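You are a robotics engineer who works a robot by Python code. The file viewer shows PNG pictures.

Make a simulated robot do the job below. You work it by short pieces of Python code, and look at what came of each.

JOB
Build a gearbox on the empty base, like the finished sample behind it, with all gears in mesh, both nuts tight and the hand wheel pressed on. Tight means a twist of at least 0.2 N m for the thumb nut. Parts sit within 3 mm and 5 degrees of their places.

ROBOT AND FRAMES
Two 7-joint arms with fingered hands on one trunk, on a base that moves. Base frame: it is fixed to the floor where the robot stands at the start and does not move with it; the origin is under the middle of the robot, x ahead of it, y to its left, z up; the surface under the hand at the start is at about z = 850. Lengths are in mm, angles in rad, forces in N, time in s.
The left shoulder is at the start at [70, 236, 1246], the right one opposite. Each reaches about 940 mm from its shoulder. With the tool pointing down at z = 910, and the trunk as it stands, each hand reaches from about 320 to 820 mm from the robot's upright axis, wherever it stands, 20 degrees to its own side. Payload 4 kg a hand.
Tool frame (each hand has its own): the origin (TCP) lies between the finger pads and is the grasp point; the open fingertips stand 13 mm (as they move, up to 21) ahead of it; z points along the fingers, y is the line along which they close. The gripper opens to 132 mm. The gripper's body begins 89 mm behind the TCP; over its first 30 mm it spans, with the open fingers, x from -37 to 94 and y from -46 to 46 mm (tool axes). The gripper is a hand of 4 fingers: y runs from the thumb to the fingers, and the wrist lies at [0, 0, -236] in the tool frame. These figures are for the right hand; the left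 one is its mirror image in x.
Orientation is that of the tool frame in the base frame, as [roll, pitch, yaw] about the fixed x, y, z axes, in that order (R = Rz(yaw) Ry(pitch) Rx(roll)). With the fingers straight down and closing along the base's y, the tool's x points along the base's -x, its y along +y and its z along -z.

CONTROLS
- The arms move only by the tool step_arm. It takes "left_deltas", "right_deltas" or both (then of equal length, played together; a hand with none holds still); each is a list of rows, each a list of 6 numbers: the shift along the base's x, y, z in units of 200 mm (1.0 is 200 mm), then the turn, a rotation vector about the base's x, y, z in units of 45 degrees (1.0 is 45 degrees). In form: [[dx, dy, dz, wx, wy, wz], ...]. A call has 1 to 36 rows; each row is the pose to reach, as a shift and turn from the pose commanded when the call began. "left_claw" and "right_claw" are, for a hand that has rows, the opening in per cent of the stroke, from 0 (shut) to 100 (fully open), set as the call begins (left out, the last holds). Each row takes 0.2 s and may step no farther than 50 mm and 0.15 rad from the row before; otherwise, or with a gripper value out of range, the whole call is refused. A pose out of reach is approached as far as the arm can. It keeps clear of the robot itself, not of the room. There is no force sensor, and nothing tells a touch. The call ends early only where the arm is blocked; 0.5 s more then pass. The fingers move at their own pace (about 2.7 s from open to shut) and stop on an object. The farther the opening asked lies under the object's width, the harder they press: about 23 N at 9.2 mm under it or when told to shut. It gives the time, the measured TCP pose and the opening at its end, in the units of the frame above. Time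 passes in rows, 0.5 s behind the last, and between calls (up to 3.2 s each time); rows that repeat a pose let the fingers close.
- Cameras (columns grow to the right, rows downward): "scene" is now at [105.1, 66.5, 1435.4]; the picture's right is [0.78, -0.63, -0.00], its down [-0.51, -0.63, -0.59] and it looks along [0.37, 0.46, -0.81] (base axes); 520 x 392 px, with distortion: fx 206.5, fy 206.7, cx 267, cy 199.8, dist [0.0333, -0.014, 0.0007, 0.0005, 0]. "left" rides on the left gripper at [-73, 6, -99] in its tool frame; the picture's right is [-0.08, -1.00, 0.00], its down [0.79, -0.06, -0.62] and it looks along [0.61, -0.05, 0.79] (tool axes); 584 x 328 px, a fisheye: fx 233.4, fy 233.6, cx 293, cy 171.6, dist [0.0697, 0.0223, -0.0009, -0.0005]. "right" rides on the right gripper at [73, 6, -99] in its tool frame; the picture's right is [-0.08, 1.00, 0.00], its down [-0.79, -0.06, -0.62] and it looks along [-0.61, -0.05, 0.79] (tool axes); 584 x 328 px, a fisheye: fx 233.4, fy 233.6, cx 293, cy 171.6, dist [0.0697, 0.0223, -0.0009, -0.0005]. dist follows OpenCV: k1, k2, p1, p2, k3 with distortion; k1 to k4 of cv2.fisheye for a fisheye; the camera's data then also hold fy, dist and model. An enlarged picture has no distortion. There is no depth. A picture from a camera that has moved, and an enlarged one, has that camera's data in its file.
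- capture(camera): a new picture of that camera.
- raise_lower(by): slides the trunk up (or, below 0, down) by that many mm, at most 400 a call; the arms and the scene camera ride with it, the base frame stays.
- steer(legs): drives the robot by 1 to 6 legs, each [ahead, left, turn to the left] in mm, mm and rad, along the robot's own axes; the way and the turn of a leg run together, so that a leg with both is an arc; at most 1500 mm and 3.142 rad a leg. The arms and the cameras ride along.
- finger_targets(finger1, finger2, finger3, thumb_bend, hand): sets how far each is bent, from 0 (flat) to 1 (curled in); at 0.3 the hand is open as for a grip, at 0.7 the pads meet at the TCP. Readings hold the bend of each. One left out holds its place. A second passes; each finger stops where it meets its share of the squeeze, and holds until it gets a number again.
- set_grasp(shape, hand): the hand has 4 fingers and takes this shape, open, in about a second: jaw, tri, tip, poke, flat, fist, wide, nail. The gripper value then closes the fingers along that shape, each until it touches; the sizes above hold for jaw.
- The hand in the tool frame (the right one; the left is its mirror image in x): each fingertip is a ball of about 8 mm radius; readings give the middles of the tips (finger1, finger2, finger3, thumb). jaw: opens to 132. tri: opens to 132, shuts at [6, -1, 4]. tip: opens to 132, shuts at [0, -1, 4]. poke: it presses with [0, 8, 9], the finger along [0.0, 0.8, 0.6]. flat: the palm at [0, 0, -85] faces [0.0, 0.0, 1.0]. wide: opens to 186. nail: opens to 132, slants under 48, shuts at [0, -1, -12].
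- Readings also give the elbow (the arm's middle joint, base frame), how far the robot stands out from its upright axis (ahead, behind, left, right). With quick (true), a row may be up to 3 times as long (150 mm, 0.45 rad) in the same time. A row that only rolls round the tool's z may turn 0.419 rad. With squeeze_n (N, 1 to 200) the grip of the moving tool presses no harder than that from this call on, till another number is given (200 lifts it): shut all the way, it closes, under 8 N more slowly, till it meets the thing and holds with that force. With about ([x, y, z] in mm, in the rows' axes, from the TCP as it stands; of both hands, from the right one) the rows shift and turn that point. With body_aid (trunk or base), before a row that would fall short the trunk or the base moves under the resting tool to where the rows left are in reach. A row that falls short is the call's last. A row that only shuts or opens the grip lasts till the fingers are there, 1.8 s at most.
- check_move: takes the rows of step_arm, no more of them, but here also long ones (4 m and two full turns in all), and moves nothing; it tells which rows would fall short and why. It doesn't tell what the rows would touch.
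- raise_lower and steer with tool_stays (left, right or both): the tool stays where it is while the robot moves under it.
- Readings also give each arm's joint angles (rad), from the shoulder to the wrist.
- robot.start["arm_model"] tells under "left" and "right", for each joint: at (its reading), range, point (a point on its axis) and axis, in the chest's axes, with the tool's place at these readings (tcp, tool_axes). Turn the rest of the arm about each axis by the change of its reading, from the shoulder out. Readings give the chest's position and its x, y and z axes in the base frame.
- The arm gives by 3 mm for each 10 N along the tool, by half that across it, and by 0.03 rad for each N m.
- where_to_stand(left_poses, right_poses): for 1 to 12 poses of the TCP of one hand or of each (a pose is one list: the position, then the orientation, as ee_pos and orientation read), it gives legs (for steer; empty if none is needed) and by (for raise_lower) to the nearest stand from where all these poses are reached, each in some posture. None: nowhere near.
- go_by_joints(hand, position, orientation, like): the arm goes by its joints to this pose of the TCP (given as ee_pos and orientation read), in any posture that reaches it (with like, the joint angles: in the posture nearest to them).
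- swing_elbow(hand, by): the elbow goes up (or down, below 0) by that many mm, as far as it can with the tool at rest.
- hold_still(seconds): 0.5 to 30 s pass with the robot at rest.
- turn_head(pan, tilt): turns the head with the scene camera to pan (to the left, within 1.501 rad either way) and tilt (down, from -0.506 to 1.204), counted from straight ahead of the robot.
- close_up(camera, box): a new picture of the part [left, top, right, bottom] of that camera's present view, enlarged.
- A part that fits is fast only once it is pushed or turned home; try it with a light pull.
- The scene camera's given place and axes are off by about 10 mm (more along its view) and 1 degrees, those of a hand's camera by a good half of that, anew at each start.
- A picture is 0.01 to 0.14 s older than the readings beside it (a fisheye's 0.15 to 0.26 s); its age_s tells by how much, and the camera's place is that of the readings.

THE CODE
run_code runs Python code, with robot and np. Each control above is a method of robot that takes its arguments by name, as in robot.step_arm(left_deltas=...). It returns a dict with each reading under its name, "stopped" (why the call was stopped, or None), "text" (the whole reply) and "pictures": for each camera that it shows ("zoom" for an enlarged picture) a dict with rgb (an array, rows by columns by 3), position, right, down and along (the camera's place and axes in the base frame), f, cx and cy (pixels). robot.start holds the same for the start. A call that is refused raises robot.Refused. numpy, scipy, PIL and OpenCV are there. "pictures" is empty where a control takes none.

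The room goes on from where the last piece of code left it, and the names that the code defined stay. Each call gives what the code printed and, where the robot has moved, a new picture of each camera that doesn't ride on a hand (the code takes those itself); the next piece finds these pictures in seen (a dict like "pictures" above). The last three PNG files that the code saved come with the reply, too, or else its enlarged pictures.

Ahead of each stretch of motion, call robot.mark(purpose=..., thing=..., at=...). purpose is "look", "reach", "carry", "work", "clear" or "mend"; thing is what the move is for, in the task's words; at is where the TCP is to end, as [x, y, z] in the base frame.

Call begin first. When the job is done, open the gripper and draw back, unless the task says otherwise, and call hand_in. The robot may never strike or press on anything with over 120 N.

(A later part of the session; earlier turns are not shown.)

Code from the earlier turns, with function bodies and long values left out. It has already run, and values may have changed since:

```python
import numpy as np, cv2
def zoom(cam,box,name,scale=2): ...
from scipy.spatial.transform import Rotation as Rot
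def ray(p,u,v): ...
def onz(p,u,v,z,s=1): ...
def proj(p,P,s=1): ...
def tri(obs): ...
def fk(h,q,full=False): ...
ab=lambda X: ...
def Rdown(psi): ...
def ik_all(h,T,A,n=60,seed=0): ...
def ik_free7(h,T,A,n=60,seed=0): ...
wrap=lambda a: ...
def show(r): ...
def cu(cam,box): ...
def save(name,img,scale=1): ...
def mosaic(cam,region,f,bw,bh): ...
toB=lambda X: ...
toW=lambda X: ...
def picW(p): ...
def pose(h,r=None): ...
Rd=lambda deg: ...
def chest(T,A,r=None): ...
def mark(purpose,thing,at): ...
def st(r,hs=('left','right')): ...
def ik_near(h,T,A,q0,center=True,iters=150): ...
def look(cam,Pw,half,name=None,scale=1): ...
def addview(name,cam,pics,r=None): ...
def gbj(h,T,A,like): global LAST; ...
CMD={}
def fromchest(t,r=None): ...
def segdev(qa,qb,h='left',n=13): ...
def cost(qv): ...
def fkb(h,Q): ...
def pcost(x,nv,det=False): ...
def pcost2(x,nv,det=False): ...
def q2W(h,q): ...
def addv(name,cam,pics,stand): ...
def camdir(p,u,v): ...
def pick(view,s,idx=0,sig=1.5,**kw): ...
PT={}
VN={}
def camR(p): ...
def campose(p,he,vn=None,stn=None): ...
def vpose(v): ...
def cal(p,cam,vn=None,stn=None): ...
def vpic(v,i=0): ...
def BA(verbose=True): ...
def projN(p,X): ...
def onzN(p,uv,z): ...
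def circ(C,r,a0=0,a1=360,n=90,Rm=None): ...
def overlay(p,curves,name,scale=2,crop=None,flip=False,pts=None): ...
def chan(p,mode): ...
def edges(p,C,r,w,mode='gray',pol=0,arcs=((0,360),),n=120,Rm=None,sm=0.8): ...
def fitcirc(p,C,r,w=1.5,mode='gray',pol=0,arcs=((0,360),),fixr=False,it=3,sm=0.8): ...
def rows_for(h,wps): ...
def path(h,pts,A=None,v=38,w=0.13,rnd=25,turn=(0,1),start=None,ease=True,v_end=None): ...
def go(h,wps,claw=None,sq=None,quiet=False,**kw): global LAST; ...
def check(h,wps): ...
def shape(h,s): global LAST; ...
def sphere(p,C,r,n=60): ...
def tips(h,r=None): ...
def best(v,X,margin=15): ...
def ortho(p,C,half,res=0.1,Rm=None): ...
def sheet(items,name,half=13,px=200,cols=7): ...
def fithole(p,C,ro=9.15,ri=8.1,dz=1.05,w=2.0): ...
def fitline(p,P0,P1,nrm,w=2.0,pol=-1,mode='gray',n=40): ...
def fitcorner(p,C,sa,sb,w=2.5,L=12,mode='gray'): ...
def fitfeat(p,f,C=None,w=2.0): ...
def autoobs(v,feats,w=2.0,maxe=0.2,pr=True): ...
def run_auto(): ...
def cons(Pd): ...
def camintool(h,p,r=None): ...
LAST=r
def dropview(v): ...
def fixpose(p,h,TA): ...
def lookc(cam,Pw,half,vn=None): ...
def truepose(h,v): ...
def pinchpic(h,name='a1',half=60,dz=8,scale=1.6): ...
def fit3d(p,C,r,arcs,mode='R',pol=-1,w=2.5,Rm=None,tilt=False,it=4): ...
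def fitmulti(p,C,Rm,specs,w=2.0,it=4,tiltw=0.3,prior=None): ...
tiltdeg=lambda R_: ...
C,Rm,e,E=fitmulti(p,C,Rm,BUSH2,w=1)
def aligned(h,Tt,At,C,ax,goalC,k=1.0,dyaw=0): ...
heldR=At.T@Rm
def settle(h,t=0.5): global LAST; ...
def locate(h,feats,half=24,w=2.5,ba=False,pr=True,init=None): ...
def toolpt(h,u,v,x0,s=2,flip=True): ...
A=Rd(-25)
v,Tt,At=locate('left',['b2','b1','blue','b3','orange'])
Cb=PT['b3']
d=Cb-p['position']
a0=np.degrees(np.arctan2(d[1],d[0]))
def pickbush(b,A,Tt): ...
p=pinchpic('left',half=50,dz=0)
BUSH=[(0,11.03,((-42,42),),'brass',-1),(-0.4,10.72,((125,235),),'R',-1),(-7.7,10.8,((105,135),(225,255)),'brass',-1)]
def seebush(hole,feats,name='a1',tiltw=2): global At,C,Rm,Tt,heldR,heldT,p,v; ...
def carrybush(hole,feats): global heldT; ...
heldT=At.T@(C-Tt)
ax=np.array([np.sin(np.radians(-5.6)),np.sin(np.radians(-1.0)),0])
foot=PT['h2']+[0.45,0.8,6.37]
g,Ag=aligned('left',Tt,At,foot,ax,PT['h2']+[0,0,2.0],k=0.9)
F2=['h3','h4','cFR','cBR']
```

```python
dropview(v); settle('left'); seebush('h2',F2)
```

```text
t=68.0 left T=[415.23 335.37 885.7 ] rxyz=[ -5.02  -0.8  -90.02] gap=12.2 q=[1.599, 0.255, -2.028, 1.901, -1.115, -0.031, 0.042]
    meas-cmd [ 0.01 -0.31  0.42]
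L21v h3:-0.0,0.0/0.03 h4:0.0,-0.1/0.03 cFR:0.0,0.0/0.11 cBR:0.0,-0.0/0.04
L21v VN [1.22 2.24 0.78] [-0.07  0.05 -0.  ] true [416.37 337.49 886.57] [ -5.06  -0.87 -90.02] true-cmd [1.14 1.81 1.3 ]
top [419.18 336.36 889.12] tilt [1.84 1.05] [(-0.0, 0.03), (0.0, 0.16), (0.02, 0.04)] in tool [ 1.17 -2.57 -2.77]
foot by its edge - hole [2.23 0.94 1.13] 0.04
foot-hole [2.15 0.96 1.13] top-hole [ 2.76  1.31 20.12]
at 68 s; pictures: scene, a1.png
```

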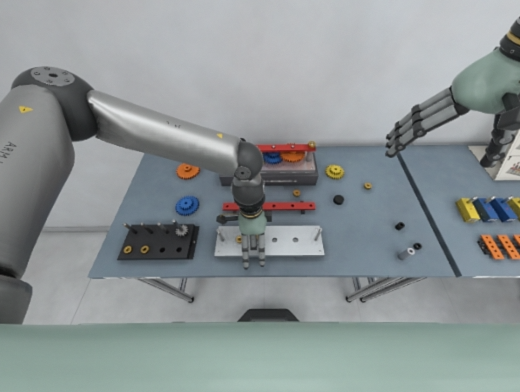

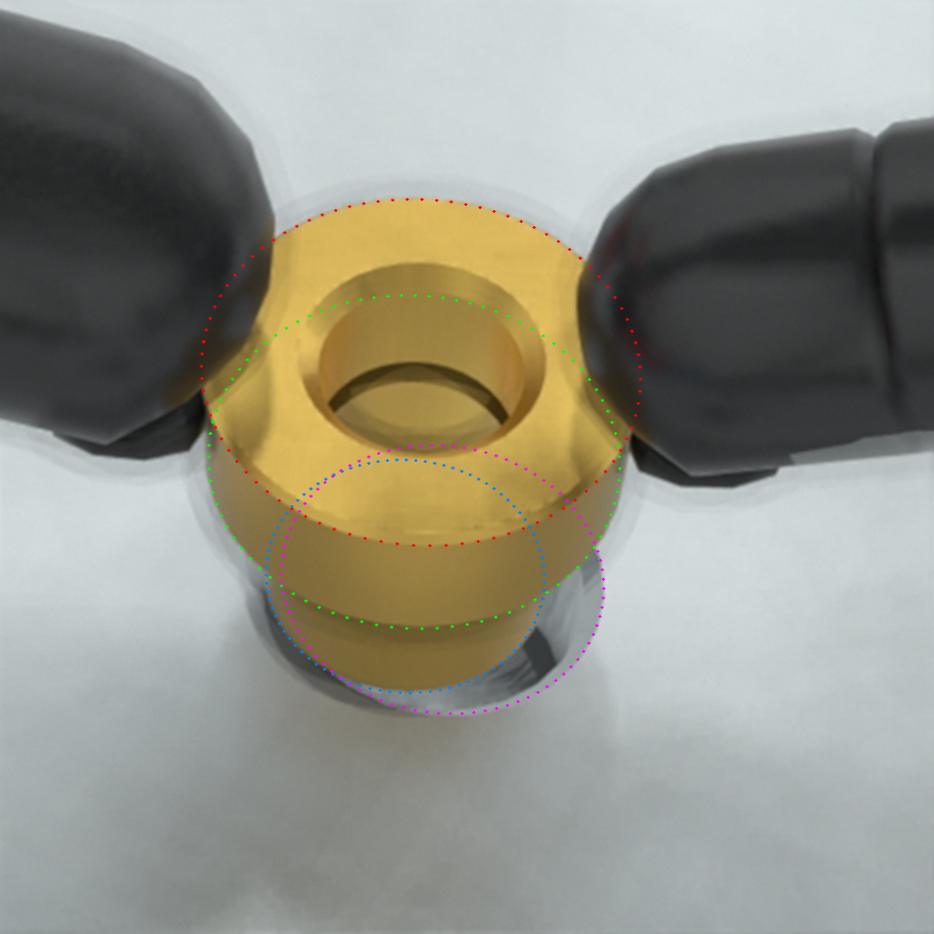

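```python
g0=CMD['left'][0]+[-2.6,-1.1,0]; mark('work','bushing',g0-[0,0,16])
go('left',[(g0+[0,0,.5],Ag),(g0-[0,0,0.5],Ag)]+[(g0-[0,0,z],Ag) for z in (2.5,5,8,11,13.5)])
seebush('h2',F2)
```

```text
t=69.6 left T=[413.47 334.42 874.3 ] rxyz=[ -5.02  -0.8  -90.13] gap=12.7 q=[1.574, 0.246, -2.04, 1.883, -1.103, -0.052, 0.031]
    meas-cmd [ 0.85 -0.17  2.52] [ 0.1  -0.02 -0.17]
L22v h3:0.0,0.0/0.03 h4:-0.0,-0.0/0.03 cFR:-0.0,0.0/0.09 cBR:-0.0,-0.0/0.05
L22v VN [1.06 2.12 1.84] [-0.06  0.07  0.06] true [414.49 336.43 876.23] [ -5.09  -0.86 -90.07] true-cmd [1.87 1.84 4.45]
top [417.37 335.42 878.92] tilt [2.4 1.2] [(-0.01, 0.03), (0.0, 0.1), (-0.0, 0.05)] in tool [ 1.05 -2.63 -2.92]
foot-hole [ 0.16 -0.02 -9.06] top-hole [0.96 0.37 9.92]
at 70 s; pictures: scene, a1.png
```

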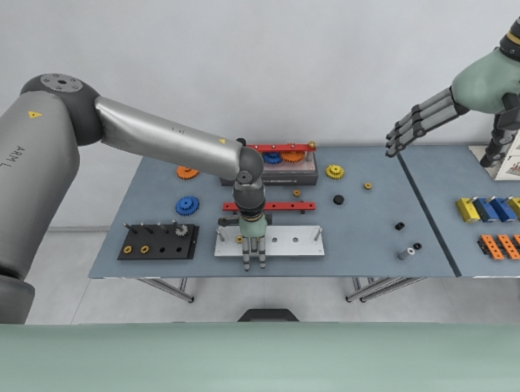

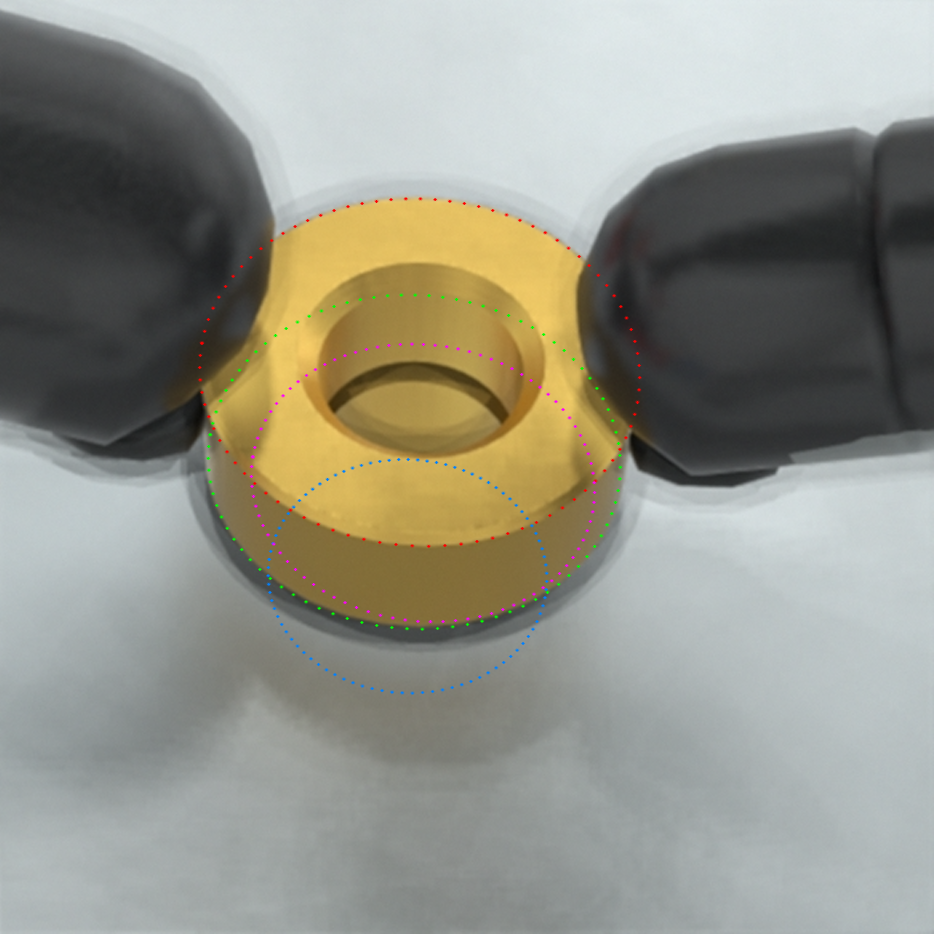

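```python
dropview(v)
g0=CMD['left'][0]+[-1.0,-0.3,0]; mark('work','bushing',g0-[0,0,3])
go('left',[(g0-[0,0,1],Ag),(g0-[0,0,2],Ag),(g0-[0,0,3.2],Ag)],sq=12)
seebush('h2',F2); dropview(v)
```

```text
t=70.7 left T=[413.1  334.81 872.2 ] rxyz=[ -4.62  -0.74 -89.96] gap=13.9 q=[1.571, 0.246, -2.042, 1.883, -1.101, -0.061, 0.033]
    meas-cmd [1.48 0.52 3.62] [ 0.16 -0.42  0.01]
L23v h3:-0.0,-0.0/0.04 h4:-0.0,-0.1/0.04 cFR:0.0,0.0/0.09 cBR:0.0,-0.0/0.06
L23v VN [1.28 1.62 0.66] [-0.13  0.16 -0.07] true [414.01 336.21 873.05] [ -4.77  -0.87 -90.03] true-cmd [2.38 1.93 4.47]
top [416.73 335.03 876.36] tilt [ 0.13 -0.21] [(-0.0, 0.03), (0.0, 0.12), (0.01, 0.04)] in tool [ 1.24 -2.43 -3.51]
foot-hole [  0.27   0.05 -11.64] top-hole [ 0.31 -0.02  7.36]
at 71 s; pictures: scene, a1.png
```

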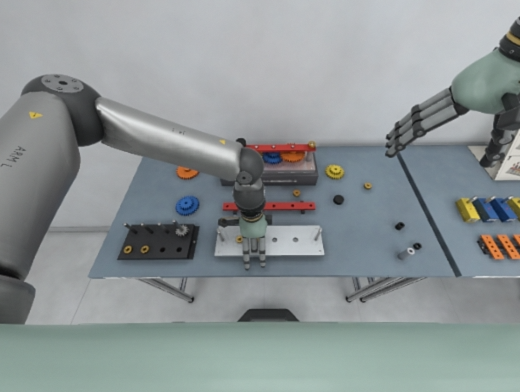

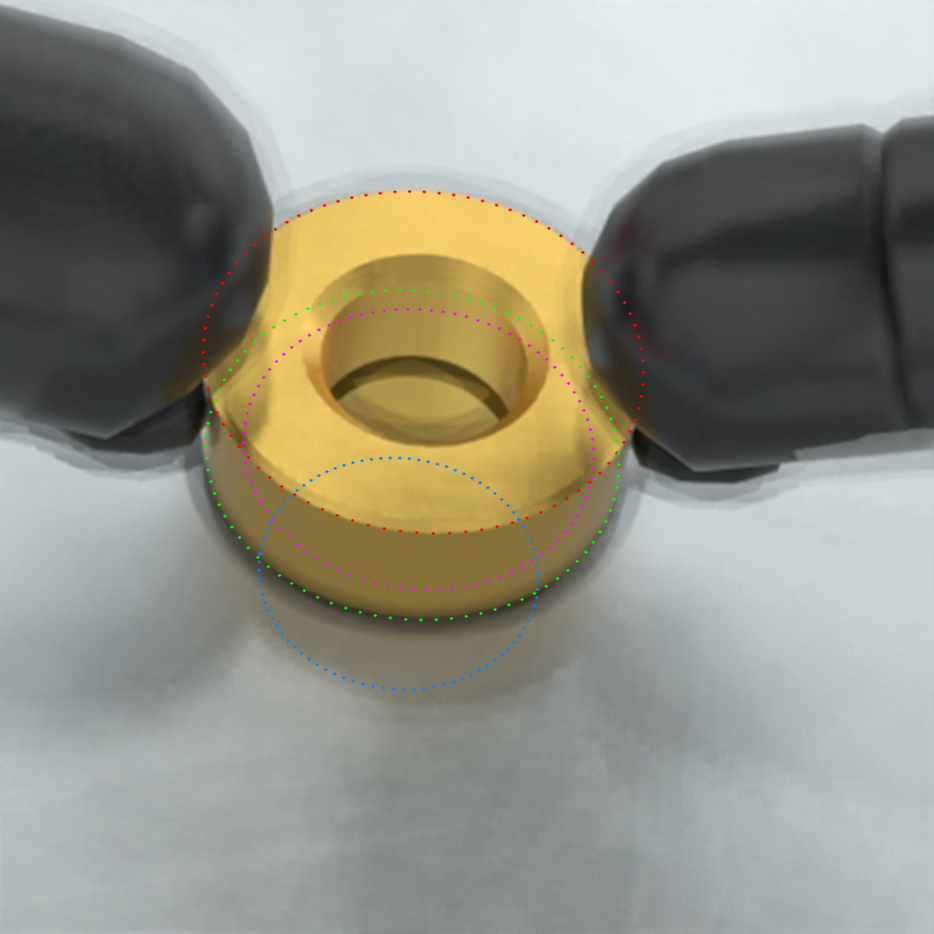

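```python
def releasebush():
    T0,Ag=CMD['left']; mark('clear','bushing',T0+[0,0,30])
    go('left',[(T0+[0,0,3],Ag),(T0+[0,0,4.2],Ag),(T0+[0,0,5.5],Ag)],claw=26,quiet=True)
def tobush(b,psi,feats):
    global v,Tt,At,A
    T0,Ag=CMD['left']; A=Rd(psi); g=PT[b]-A@np.array([0.5,-2.2,0])-[0.5,0.4,0]; g[2]=888; mark('reach','bushing',g)
    w=path('left',[[T0[0],T0[1],977],[g[0],g[1]-10,977],g],A,v=42,rnd=35,turn=(0.2,0.7))
    go('left',w,quiet=True); settle('left')
    v,Tt,At=locate('left',feats); pinchpic('left','a0',half=90,scale=1.3)
releasebush(); tobush('b2',-33,['b2','b1','blue','orange'])
```

```text
t=76.7 left T=[381.75 678.01 889.9 ] rxyz=[ -0.15  -0.06 -33.07] gap=33.9 q=[1.73, 1.319, -2.194, 2.15, -1.148, -0.215, 0.197]
    meas-cmd [-1.9  -0.23  1.9 ]
L24v b2:0.1,0.0/0.03 b1:-0.0,-0.0/0.03 blue:-0.1,-0.0/0.03 orange:0.2,0.1/0.07
L24v VN [0.77 1.72 0.57] [-0.29  0.2  -0.03] true [382.13 679.19 890.43] [ -0.5   -0.04 -33.09] true-cmd [-1.51  0.95  2.43]
at 77 s; pictures: scene, a0.png
```

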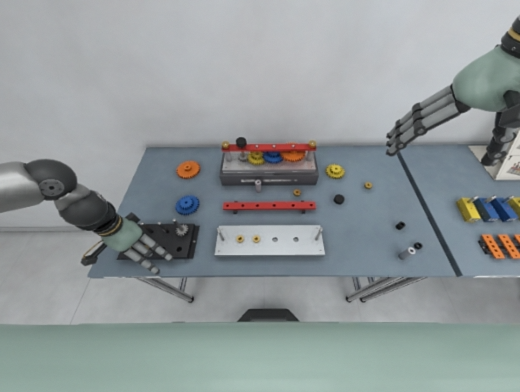

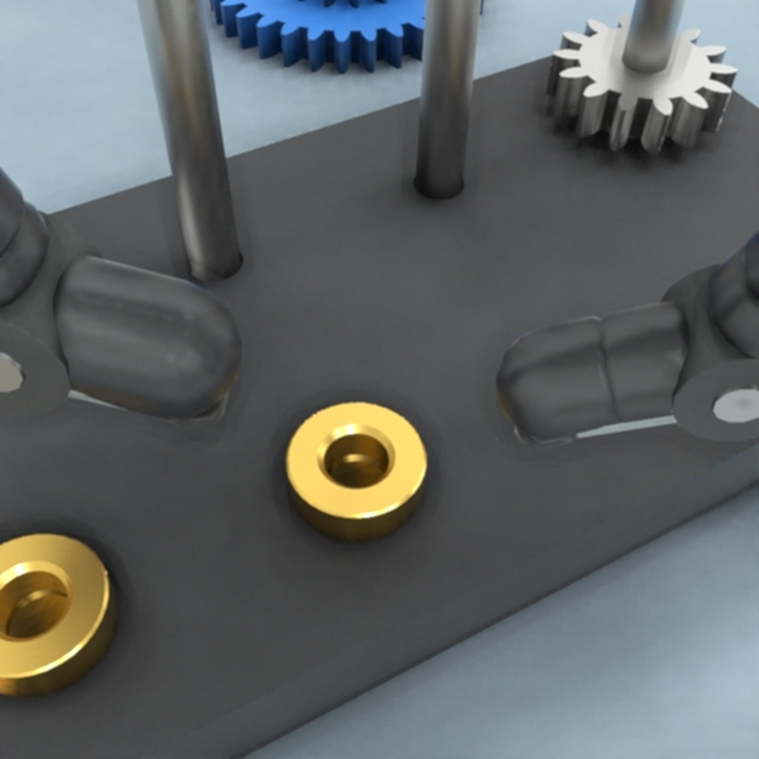

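```python
pickbush('b2',A,Tt); p=pinchpic('left',half=50,dz=0,scale=1.3)
```

```text
t=78.2 left T=[385.96 677.84 867.  ] rxyz=[ -0.03  -0.06 -33.07] gap=34.3 q=[1.583, 1.295, -2.114, 2.094, -1.096, -0.253, 0.161]
    meas-cmd [0.31 0.15 1.34] [-0.06 -0.03 -0.07]
t=79.7 left T=[384.37 677.25 867.8 ] rxyz=[ -0.03  -0.06 -33.07] gap=18.2 q=[1.585, 1.297, -2.115, 2.098, -1.098, -0.255, 0.161]
    meas-cmd [-1.28 -0.44  1.14] [-0.06 -0.03 -0.07]
[[-23.6, 95.7, -5.9], [0.4, 14.1, -11.1], [23.0, 96.0, -7.3], [0.8, -20.4, -12.2]] [0.08, 0.71, 0.08, 0.52]
t=81.4 left T=[385.58 677.02 895.3 ] rxyz=[ -0.15  -0.06 -33.07] gap=17.4 q=[1.639, 1.328, -2.073, 2.147, -1.189, -0.216, 0.195]
    meas-cmd [-0.07 -0.67 -0.36] [-0.16  0.03 -0.07]
[[-22.9, 91.1, -3.7], [0.4, 14.1, -11.1], [22.4, 92.5, -3.8], [0.8, -20.4, -12.2]] [0.13, 0.71, 0.11, 0.52]
at 81 s; pictures: scene, a1.png
```

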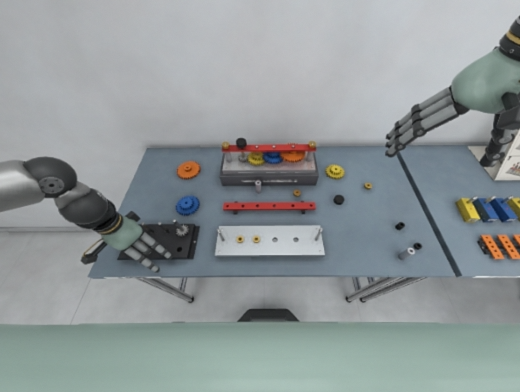

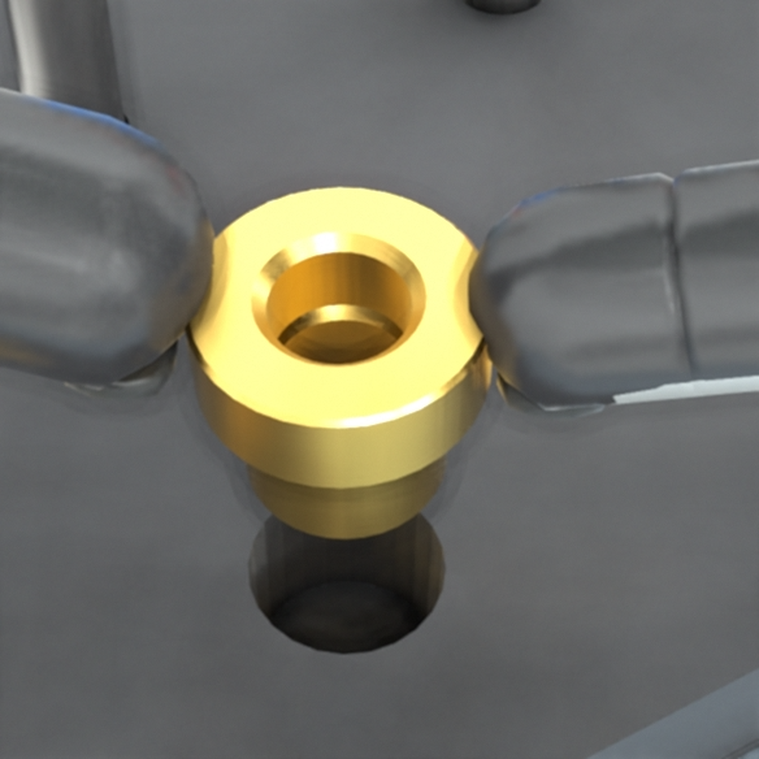

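```python
def carrybush(hole,feats,hz):
    global heldT
    A=Rd(-90); heldT=np.array([1.2,-2.4,hz]); g=PT[hole]+[0,0,19+7]-A@heldT-[0.0,0.5,1.3]; mark('carry','bushing',g)
    T0=CMD['left'][0]
    w=path('left',[[T0[0],T0[1]-10,977],[g[0],g[1]+15,977],g],A,v=34,rnd=35,turn=(0.25,0.8))
    go('left',w,quiet=True); settle('left'); seebush(hole,feats)
carrybush('h3',['h4','cFR','cBR'],-6)
```

```text
t=86.7 left T=[415.52 277.12 887.8 ] rxyz=[ -0.03  -0.11 -90.02] gap=0.0 q=[1.599, 0.077, -2.004, 1.841, -1.143, -0.087, 0.171]
    meas-cmd [1.42 1.3  0.09]
L25v h4:-0.0,-0.1/0.05 cFR:0.0,0.0/0.05 cBR:0.0,-0.0/0.03
L25v VN [0.64 1.38 0.86] [-0.04  0.12  0.03] true [415.99 278.42 888.71] [ -0.15  -0.16 -89.99] true-cmd [1.89 2.6  1.  ]
top [419.47 273.76 891.7 ] tilt [1.96 1.32] [(-0.01, 0.3), (0.02, 0.22), (-0.04, 0.21)] in tool [ 4.67 -3.48 -2.98]
foot by its edge - hole [ 2.06 -1.87  3.7 ] 0.26
foot-hole [ 2.33 -1.8   3.7 ] top-hole [ 2.98 -1.36 22.69]
at 87 s; pictures: scene, a1.png
```

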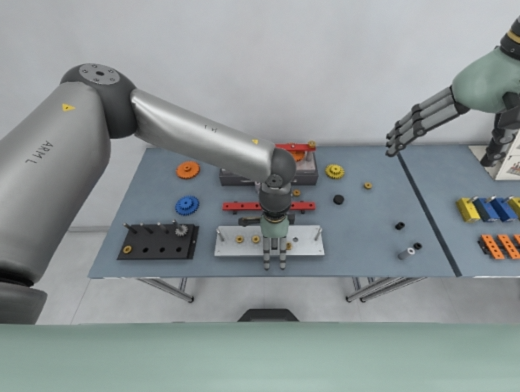

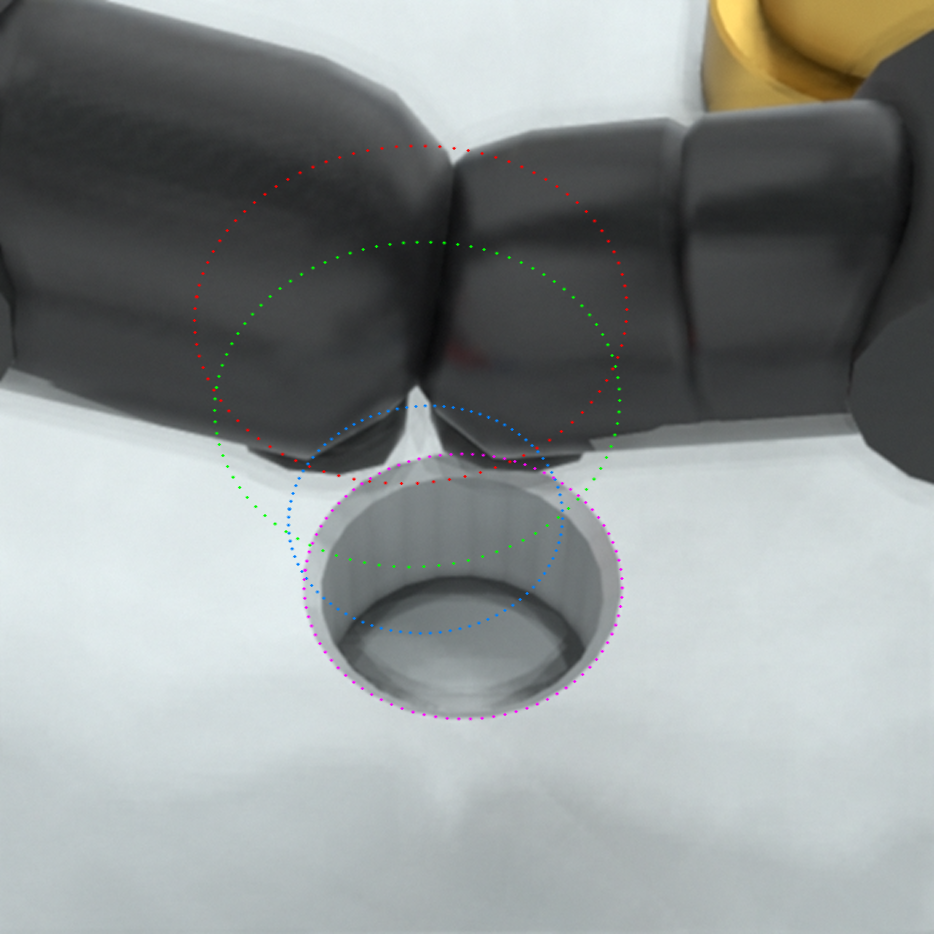

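```python
p0=robot.capture(camera='left')['pictures']['left']; save('a0',p0['rgb'][::-1,::-1],2)
p=lookc('left',[393,228,875],40,VN[v]); save('a1',p['rgb'][::-1,::-1],1.5)
ps=lookc('scene',[400,225,875],43); save('a2',ps['rgb'],2)
```

```text
at 87 s; pictures: a0.png, a1.png, a2.png
```

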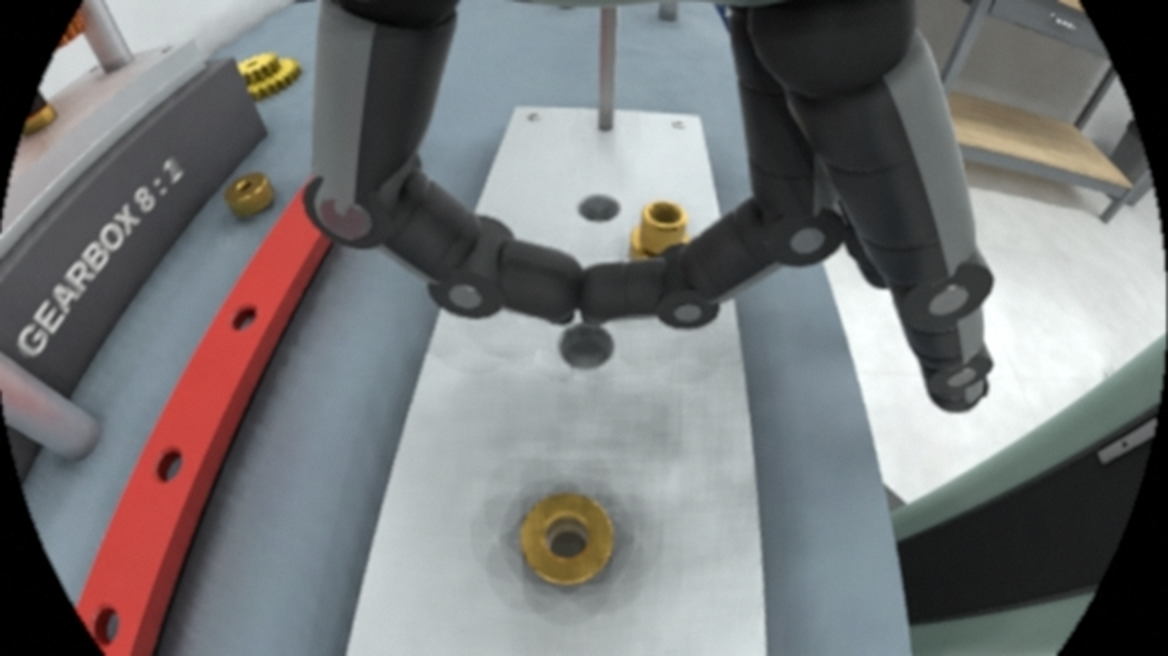

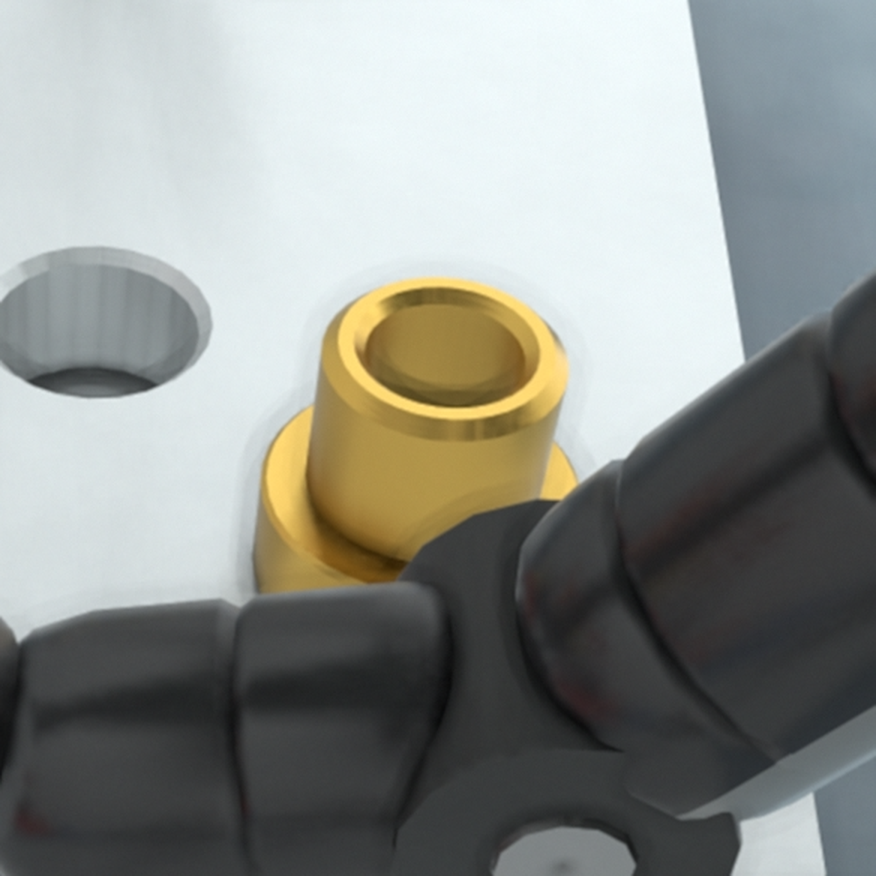

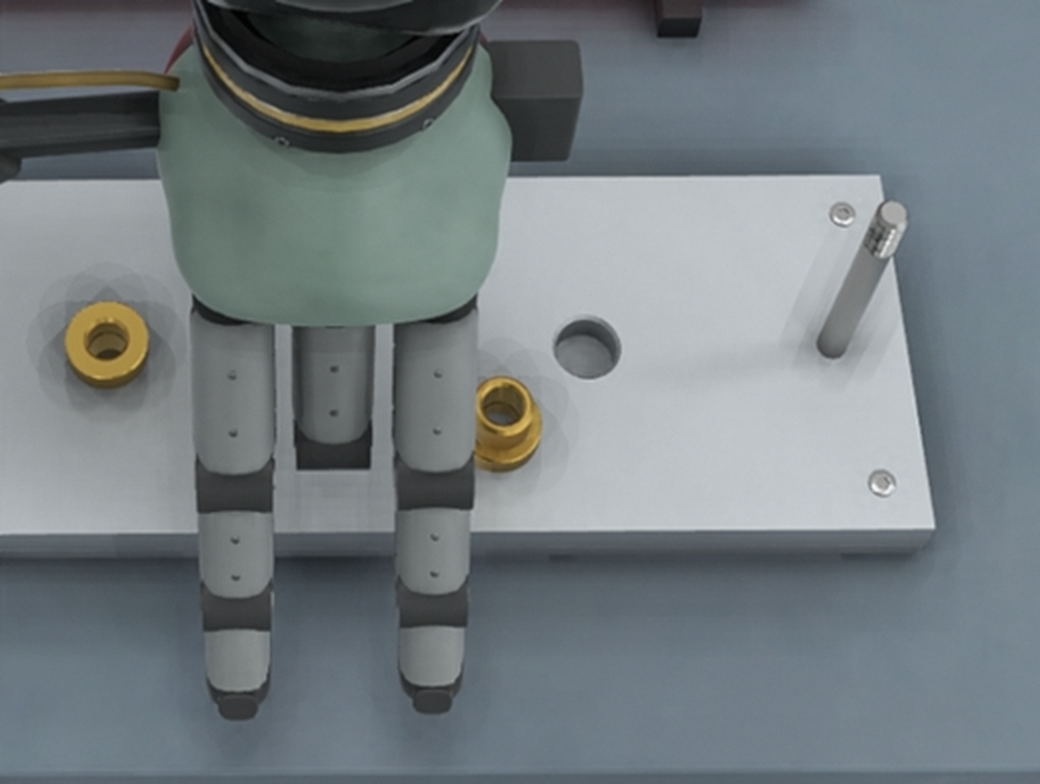

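```python
C0=onz(p,876-1-445,876-1-350,869+20,1.5); print(C0)
Cu,ru,e,E=fitcirc(p,C0,7.0,1.0,'brass',-1,arcs=((-150,-30),),fixr=True); print(Cu,e)
print(onz(ps,503,403,869+20,2))
o=tri([(p,876-1-446,876-1-349,1.5),(ps,503,403,2)]); print(o)
def Rcols(x,y,z): return np.array([x,y,z],float).T
def rx(d): return Rot.from_euler('x',d,degrees=True).as_matrix()
for Hc in [np.array([450,290,1100.]),np.array([480,290,1150.])]:
  for pr,pl in [(-90,0),(-135,-45),(-90,180),(-180,-90)]:
    AR=rx(90)@Rd(pr); AL=rx(-90)@Rd(pl)
    qr=ik_near('right',*chest(Hc,AR),[1.6,0.6,-2,2,-.5,0.5,0]); ql=ik_near('left',*chest(Hc,AL),[1.6,0.6,-2,2,-.5,0.5,0])
    print(Hc,pr,pl,'dot',round(AR[:,1]@AL[:,1],2),'\n  R',qr[0],round(qr[1],1),round(qr[2],2),qr[3].round(),'\n  L',ql[0],round(ql[1],1),round(ql[2],2),ql[3].round())
```

```text
[393.   233.14 889.  ]
[392.91 232.74 889.  ] 0.012446602689644148
[392.95 232.67 889.  ]
(array([392.96, 232.69, 888.77]), [0.08, 0.08])
[ 450.  290. 1100.] -90 0 dot -0.0 
  R [ 0.97  1.06 -1.52  2.04 -0.04  0.59 -0.57] 0.0 0.47 [ 230. -525. -110.] 
  L [ 0.91  1.03 -1.44  2.04 -0.08  0.56  0.98] 0.0 0.47 [ 232.  515. -122.]
[ 450.  290. 1100.] -135 -45 dot 1.0 
  R [ 0.95  1.06 -1.49  2.04 -0.05  0.59  0.21] 0.0 0.47 [ 229. -525. -112.] 
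  L [ 0.95  1.03 -1.49  2.04 -0.04  0.56  0.21] 0.0 0.47 [ 236.  515. -116.]
[ 450.  290. 1100.] -90 180 dot 0.0 
  R [ 0.97  1.06 -1.52  2.04 -0.04  0.59 -0.57] 0.0 0.47 [ 230. -525. -110.] 
  L [ 1.    1.03 -1.56  2.04 -0.    0.56 -2.14] 0.0 0.47 [ 240.  516. -110.]
[ 450.  290. 1100.] -180 -90 dot 0.0 
  R [ 0.91  1.06 -1.44  2.04 -0.08  0.59  0.98] 0.0 0.47 [ 226. -525. -117.] 
  L [ 0.97  1.03 -1.52  2.04 -0.03  0.56 -0.57] 0.0 0.47 [ 238.  515. -114.]
[ 480.  290. 1150.] -90 0 dot -0.0 
  R [ 1.1   1.06 -1.5   2.03 -0.05  0.59 -0.44] 0.0 0.48 [ 245. -524.  -89.] 
  L [ 1.01  1.02 -1.39  2.03 -0.1   0.56  1.11] 0.0 0.48 [ 247.  514. -104.]
[ 480.  290. 1150.] -135 -45 dot 1.0 
  R [ 1.07  1.06 -1.47  2.03 -0.06  0.59  0.34] 0.0 0.48 [ 243. -524.  -92.] 
  L [ 1.07  1.02 -1.47  2.03 -0.06  0.56  0.34] 0.0 0.48 [250. 514. -95.]
[ 480.  290. 1150.] -90 180 dot 0.0 
  R [ 1.1   1.06 -1.5   2.03 -0.05  0.59 -0.44] 0.0 0.48 [ 245. -524.  -89.] 
  L [ 1.12  1.03 -1.53  2.03 -0.02  0.56 -2.  ] 0.0 0.48 [254. 515. -88.]
[ 480.  290. 1150.] -180 -90 dot 0.0 
  R [ 1.02  1.05 -1.4   2.03 -0.11  0.59  1.11] 0.0 0.48 [ 240. -524. -100.] 
  L [ 1.09  1.03 -1.5   2.03 -0.04  0.56 -0.44] 0.0 0.48 [252. 514. -92.]
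at 87 s; pictures: none, as the robot has not moved
```

```python
def go2(wl,wr,lclaw=None,rclaw=None,sq=None,quiet=False):
    global LAST
    n=max(len(wl),len(wr)); wl=wl+[wl[-1]]*(n-len(wl)); wr=wr+[wr[-1]]*(n-len(wr))
    for i in range(0,n,36):
        a=dict(left_deltas=rows_for('left',wl[i:i+36]),right_deltas=rows_for('right',wr[i:i+36]))
        if i==0 and lclaw is not None: a['left_claw']=float(lclaw)
        if i==0 and rclaw is not None: a['right_claw']=float(rclaw)
        if sq is not None: a['squeeze_n']=sq
        r=robot.step_arm(**a); LAST=r
        for h,w in (('left',wl),('right',wr)): e=w[i:i+36][-1]; CMD[h]=(np.array(e[0],float),e[1].copy())
        bad=r.get('stopped') or [l for l in r['text'].split('\n') if l.split(':')[0] not in r]
        if not quiet or bad:
            st(r); print('    meas-cmd',pose('left')[0]-CMD['left'][0],pose('right')[0]-CMD['right'][0])
        if r.get('stopped'): print(r['text']); raise RuntimeError('stopped')
    return r
CMD['right']=pose('right'); st(LAST)
UB=np.array([392.95,232.7,889.])
AL=rx(-90)@Rd(-90); AR=Rd(180); T0=CMD['left'][0]
wl=path('left',[T0+[0,0,70],[450,385,1100]],AL,v=36,rnd=35,turn=(0.25,1))
gr=np.array([393,231.5,925.]); wr=[CMD['right']]*4+path('right',[[393,225,1010],gr],AR,v=42,rnd=40,turn=(0,0.7))
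print(len(wl),len(wr)); print(check('left',wl)); print(check('right',wr))
```

```text
t=86.7 left T=[415.52 277.12 887.8 ] rxyz=[ -0.03  -0.11 -90.02] gap=0.0 q=[1.599, 0.077, -2.004, 1.841, -1.143, -0.087, 0.171]
t=86.7 right T=[ 423.87   -2.66 1240.4 ] rxyz=[  0.03   0.29 161.58] gap=132.0 q=[2.932, 0.784, -2.532, 2.18, -1.271, 0.766, 1.386]
15 16
every row is in reach
left fingertips at the last pose, as now bent (base frame): [[163.0, 502.0, 1077.0], [240.0, 545.0, 1100.0], [163.0, 502.0, 1123.0], [251.0, 553.0, 1100.0]]
right hand would fall short: row 11, 12, 13, 14, 15, 16 (row 11: the arm would meet the other arm; short by 26.0 mm and 0.035 rad; the last pose is in reach with the trunk moved by -400.0 mm; with body_aid the robot looks for a place from which the rows are in reach)
right fingertips at the last pose, as now bent (base frame): [[205.0, 433.0, 922.0], [226.0, 443.0, 922.0], [247.0, 453.0, 922.0], [289.0, 308.0, 923.0]]
at 87 s; pictures: scene
```

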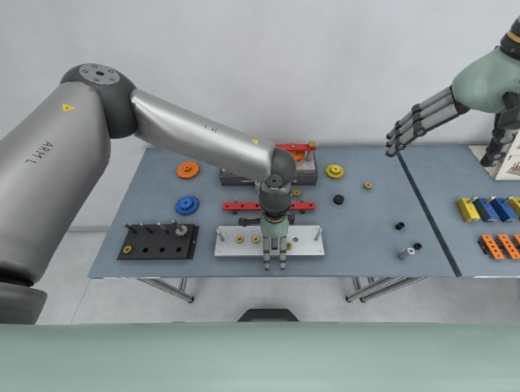

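```python
wl2=wl+[wl[-1]]*(len(wr)-len(wl))
t=robot.check_move(left_deltas=rows_for('left',wl2),right_deltas=rows_for('right',wr))['text']; print(t)
if 'short' not in t:
    mark('mend','bushing',gr); shape('right','tip')
    go2(wl,wr,lclaw=26,rclaw=23,sq=200); settle('right')
    v,Tt,At=locate('right',['h3','h4','cBR','cBL','cFR'],w=3)
    p0=robot.capture(camera='right')['pictures']['right']; save('a0',p0['rgb'][::-1,::-1],2)
```

```text
every row is in reach
left fingertips at the last pose, as now bent (base frame): [[163.0, 502.0, 1077.0], [240.0, 545.0, 1100.0], [163.0, 502.0, 1123.0], [251.0, 553.0, 1100.0]]
right fingertips at the last pose, as now bent (base frame): [[205.0, 433.0, 922.0], [226.0, 443.0, 922.0], [247.0, 453.0, 922.0], [289.0, 308.0, 923.0]]
[[22.8, 99.0, -9.6], [-0.4, 73.6, 5.9], [-22.5, 98.7, -9.0], [0.6, -75.9, 4.0]] [0.05, 0.3, 0.05, 0.26] 132.1
t=92.1 left T=[ 449.15  383.5  1099.9 ] rxyz=[-29.25 -89.73 -61.03] gap=34.3 q=[1.178, 1.227, -1.784, 2.021, 0.093, 0.78, -0.529]
t=92.1 right T=[393.19 233.13 925.4 ] rxyz=[   0.21    0.11 -179.8 ] gap=30.5 q=[1.878, 0.218, -2.229, 2.157, -0.923, -0.052, 1.817]
    meas-cmd [-0.85 -1.5  -0.1 ] [0.19 1.63 0.4 ]
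t=92.6 right T=[393.19 233.13 925.9 ] rxyz=[   0.21    0.11 -179.8 ] gap=30.5 q=[1.88, 0.22, -2.229, 2.159, -0.923, -0.051, 1.817]
    meas-cmd [0.19 1.63 0.9 ]
R26v h3:0.5,0.1/0.25! h4:-0.1,0.0/0.03 cBR:-0.0,0.1/0.54! cBL:0.5,0.2/0.64! cFR:-0.0,0.0/0.01
R26v VN [ 0.67 -0.77  1.62] [-0.01 -0.02 -0.01] true [393.88 232.33 927.54] [   0.21    0.13 -179.81] true-cmd [0.88 0.83 2.54]
at 93 s; pictures: scene, a0.png
```

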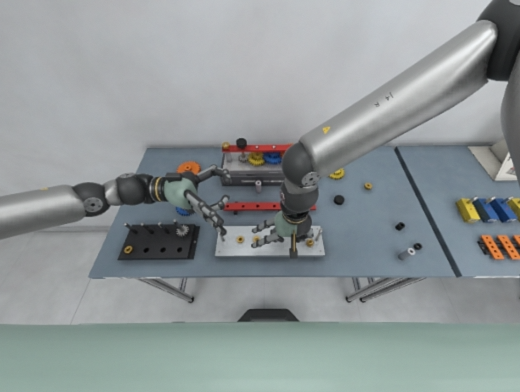

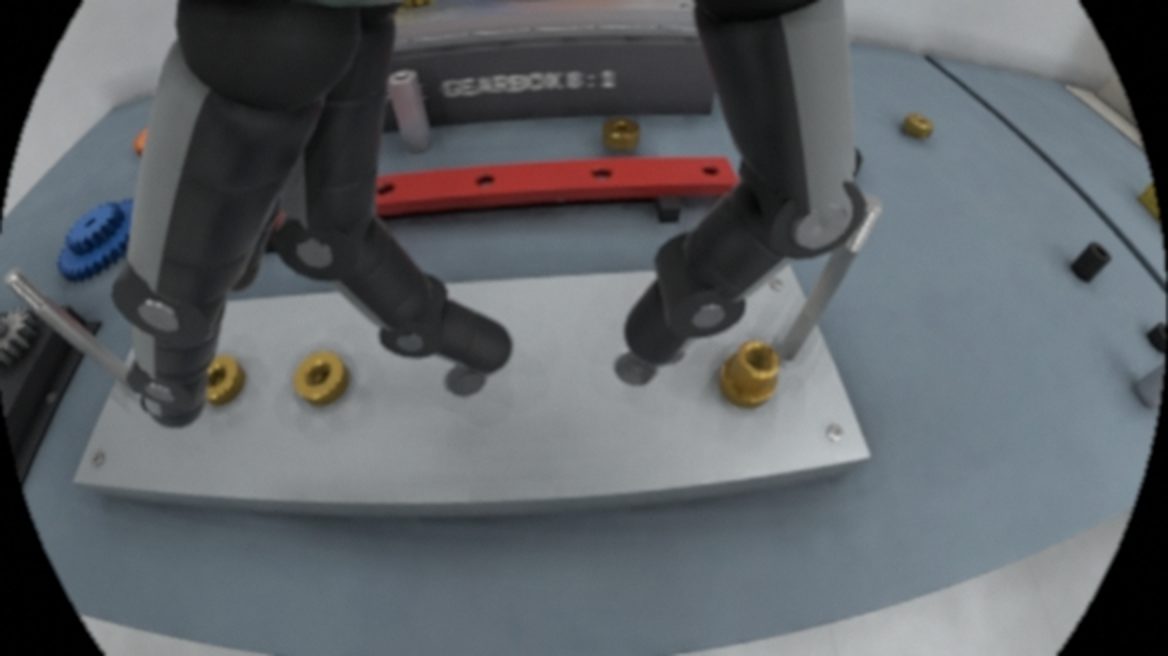

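```python
dropview(v)
p1=lookc('right',[402,168,880],40,VN.get(v)); save('a1',p1['rgb'][::-1,::-1],1.5)
ps=lookc('scene',[402,168,880],43); save('a2',ps['rgb'],2)
SD=picW(mosaic('scene',[100,125,440,280],900,120,90)); save('a3',SD['rgb'])
```

```text
at 93 s; pictures: a1.png, a2.png, a3.png
```

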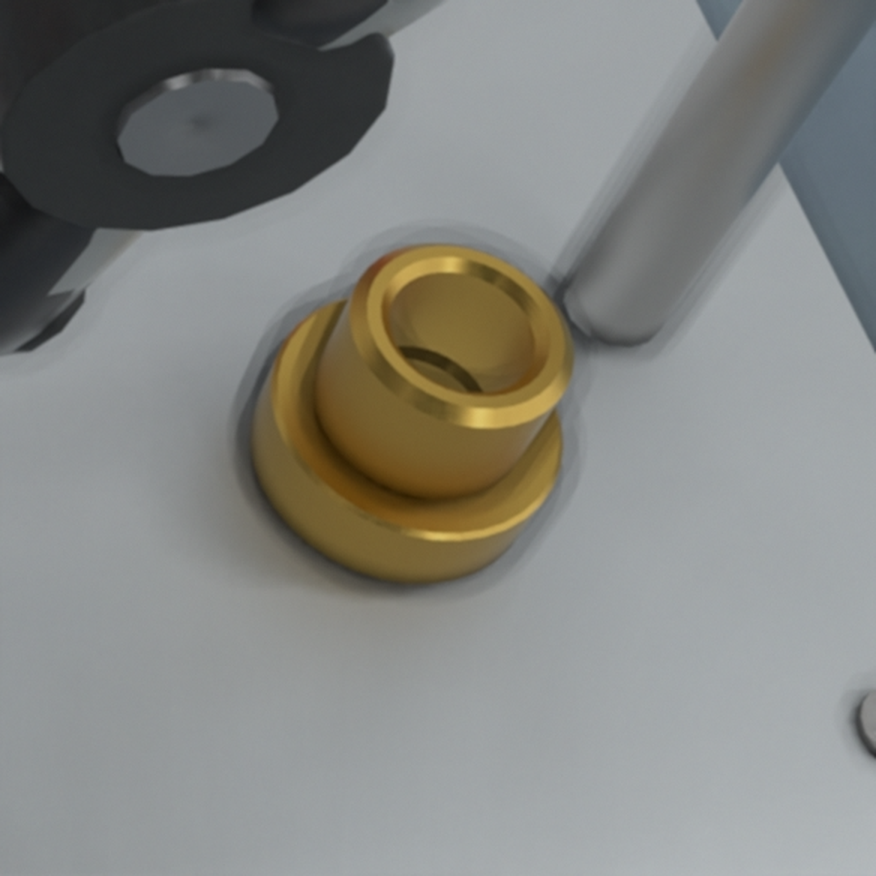

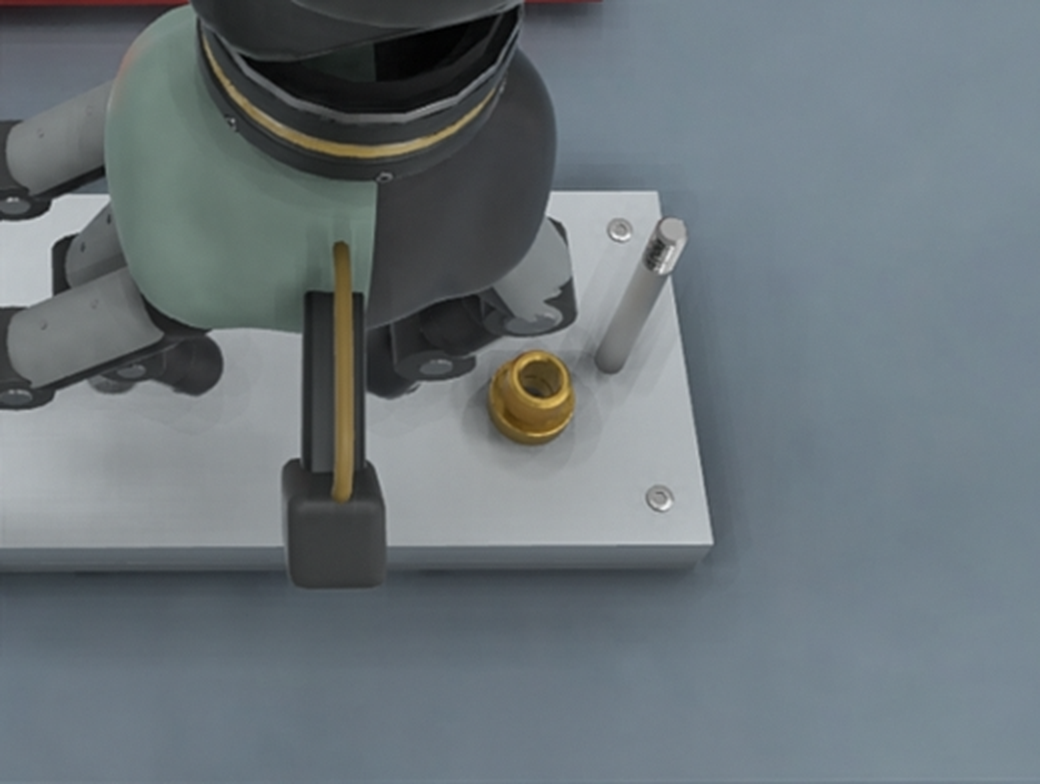

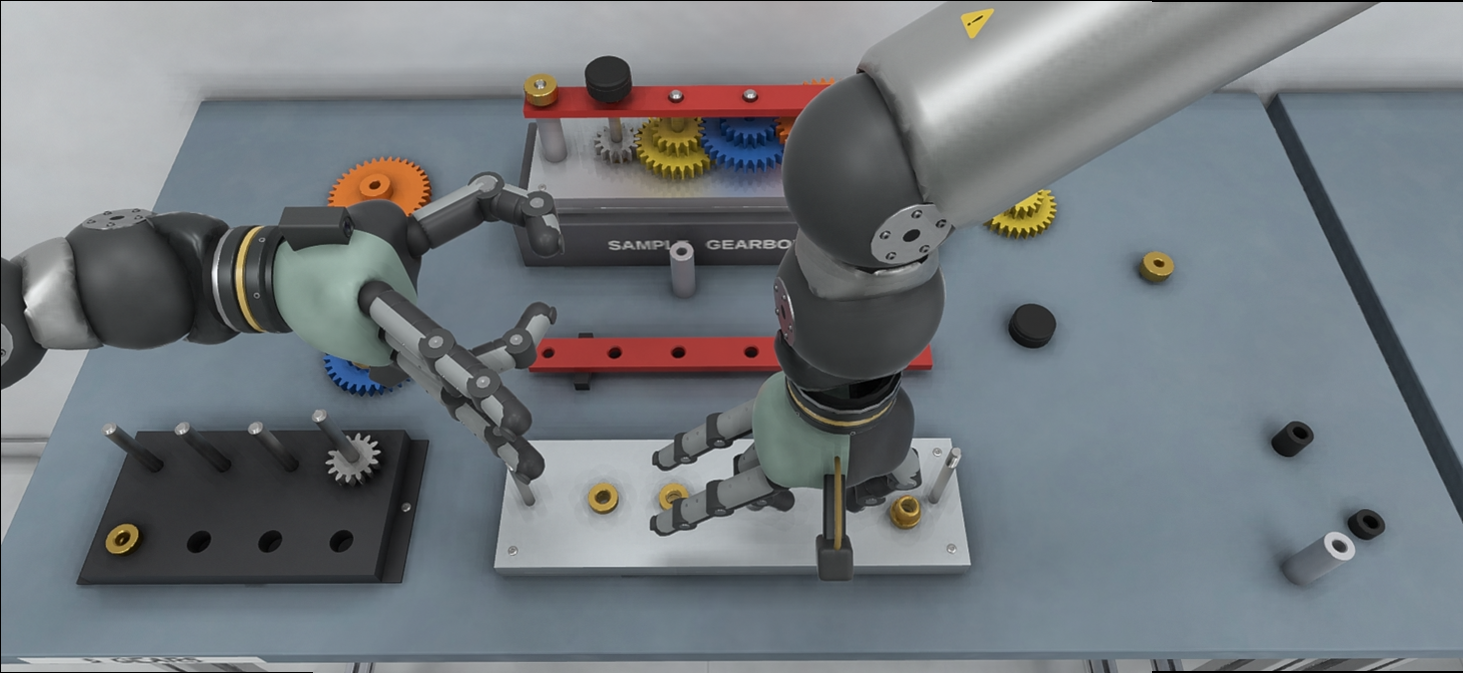

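```python
print(p1['age_s'],ps['age_s'])
print(tri([(p1,875-466,875-330,1.5),(ps,541,374,2)]))
print(onz(p1,875-466,875-330,889,1.5),onz(ps,541,374,889,2))
print('screw FR',onz(ps,659,498,870,2),PT['FR'])
pl=lookc('left',[402,168,880],22); save('a1',pl['rgb'][::-1,::-1],1.5)
```

```text
0.233 0.037
(array([405.41, 164.68, 886.51]), [0.36, 0.36])
[403.59 165.79 889.  ] [404.72 165.38 889.  ]
screw FR [378.45 134.85 870.  ] [378.69 134.76 869.29]
at 93 s; pictures: a1.png
```

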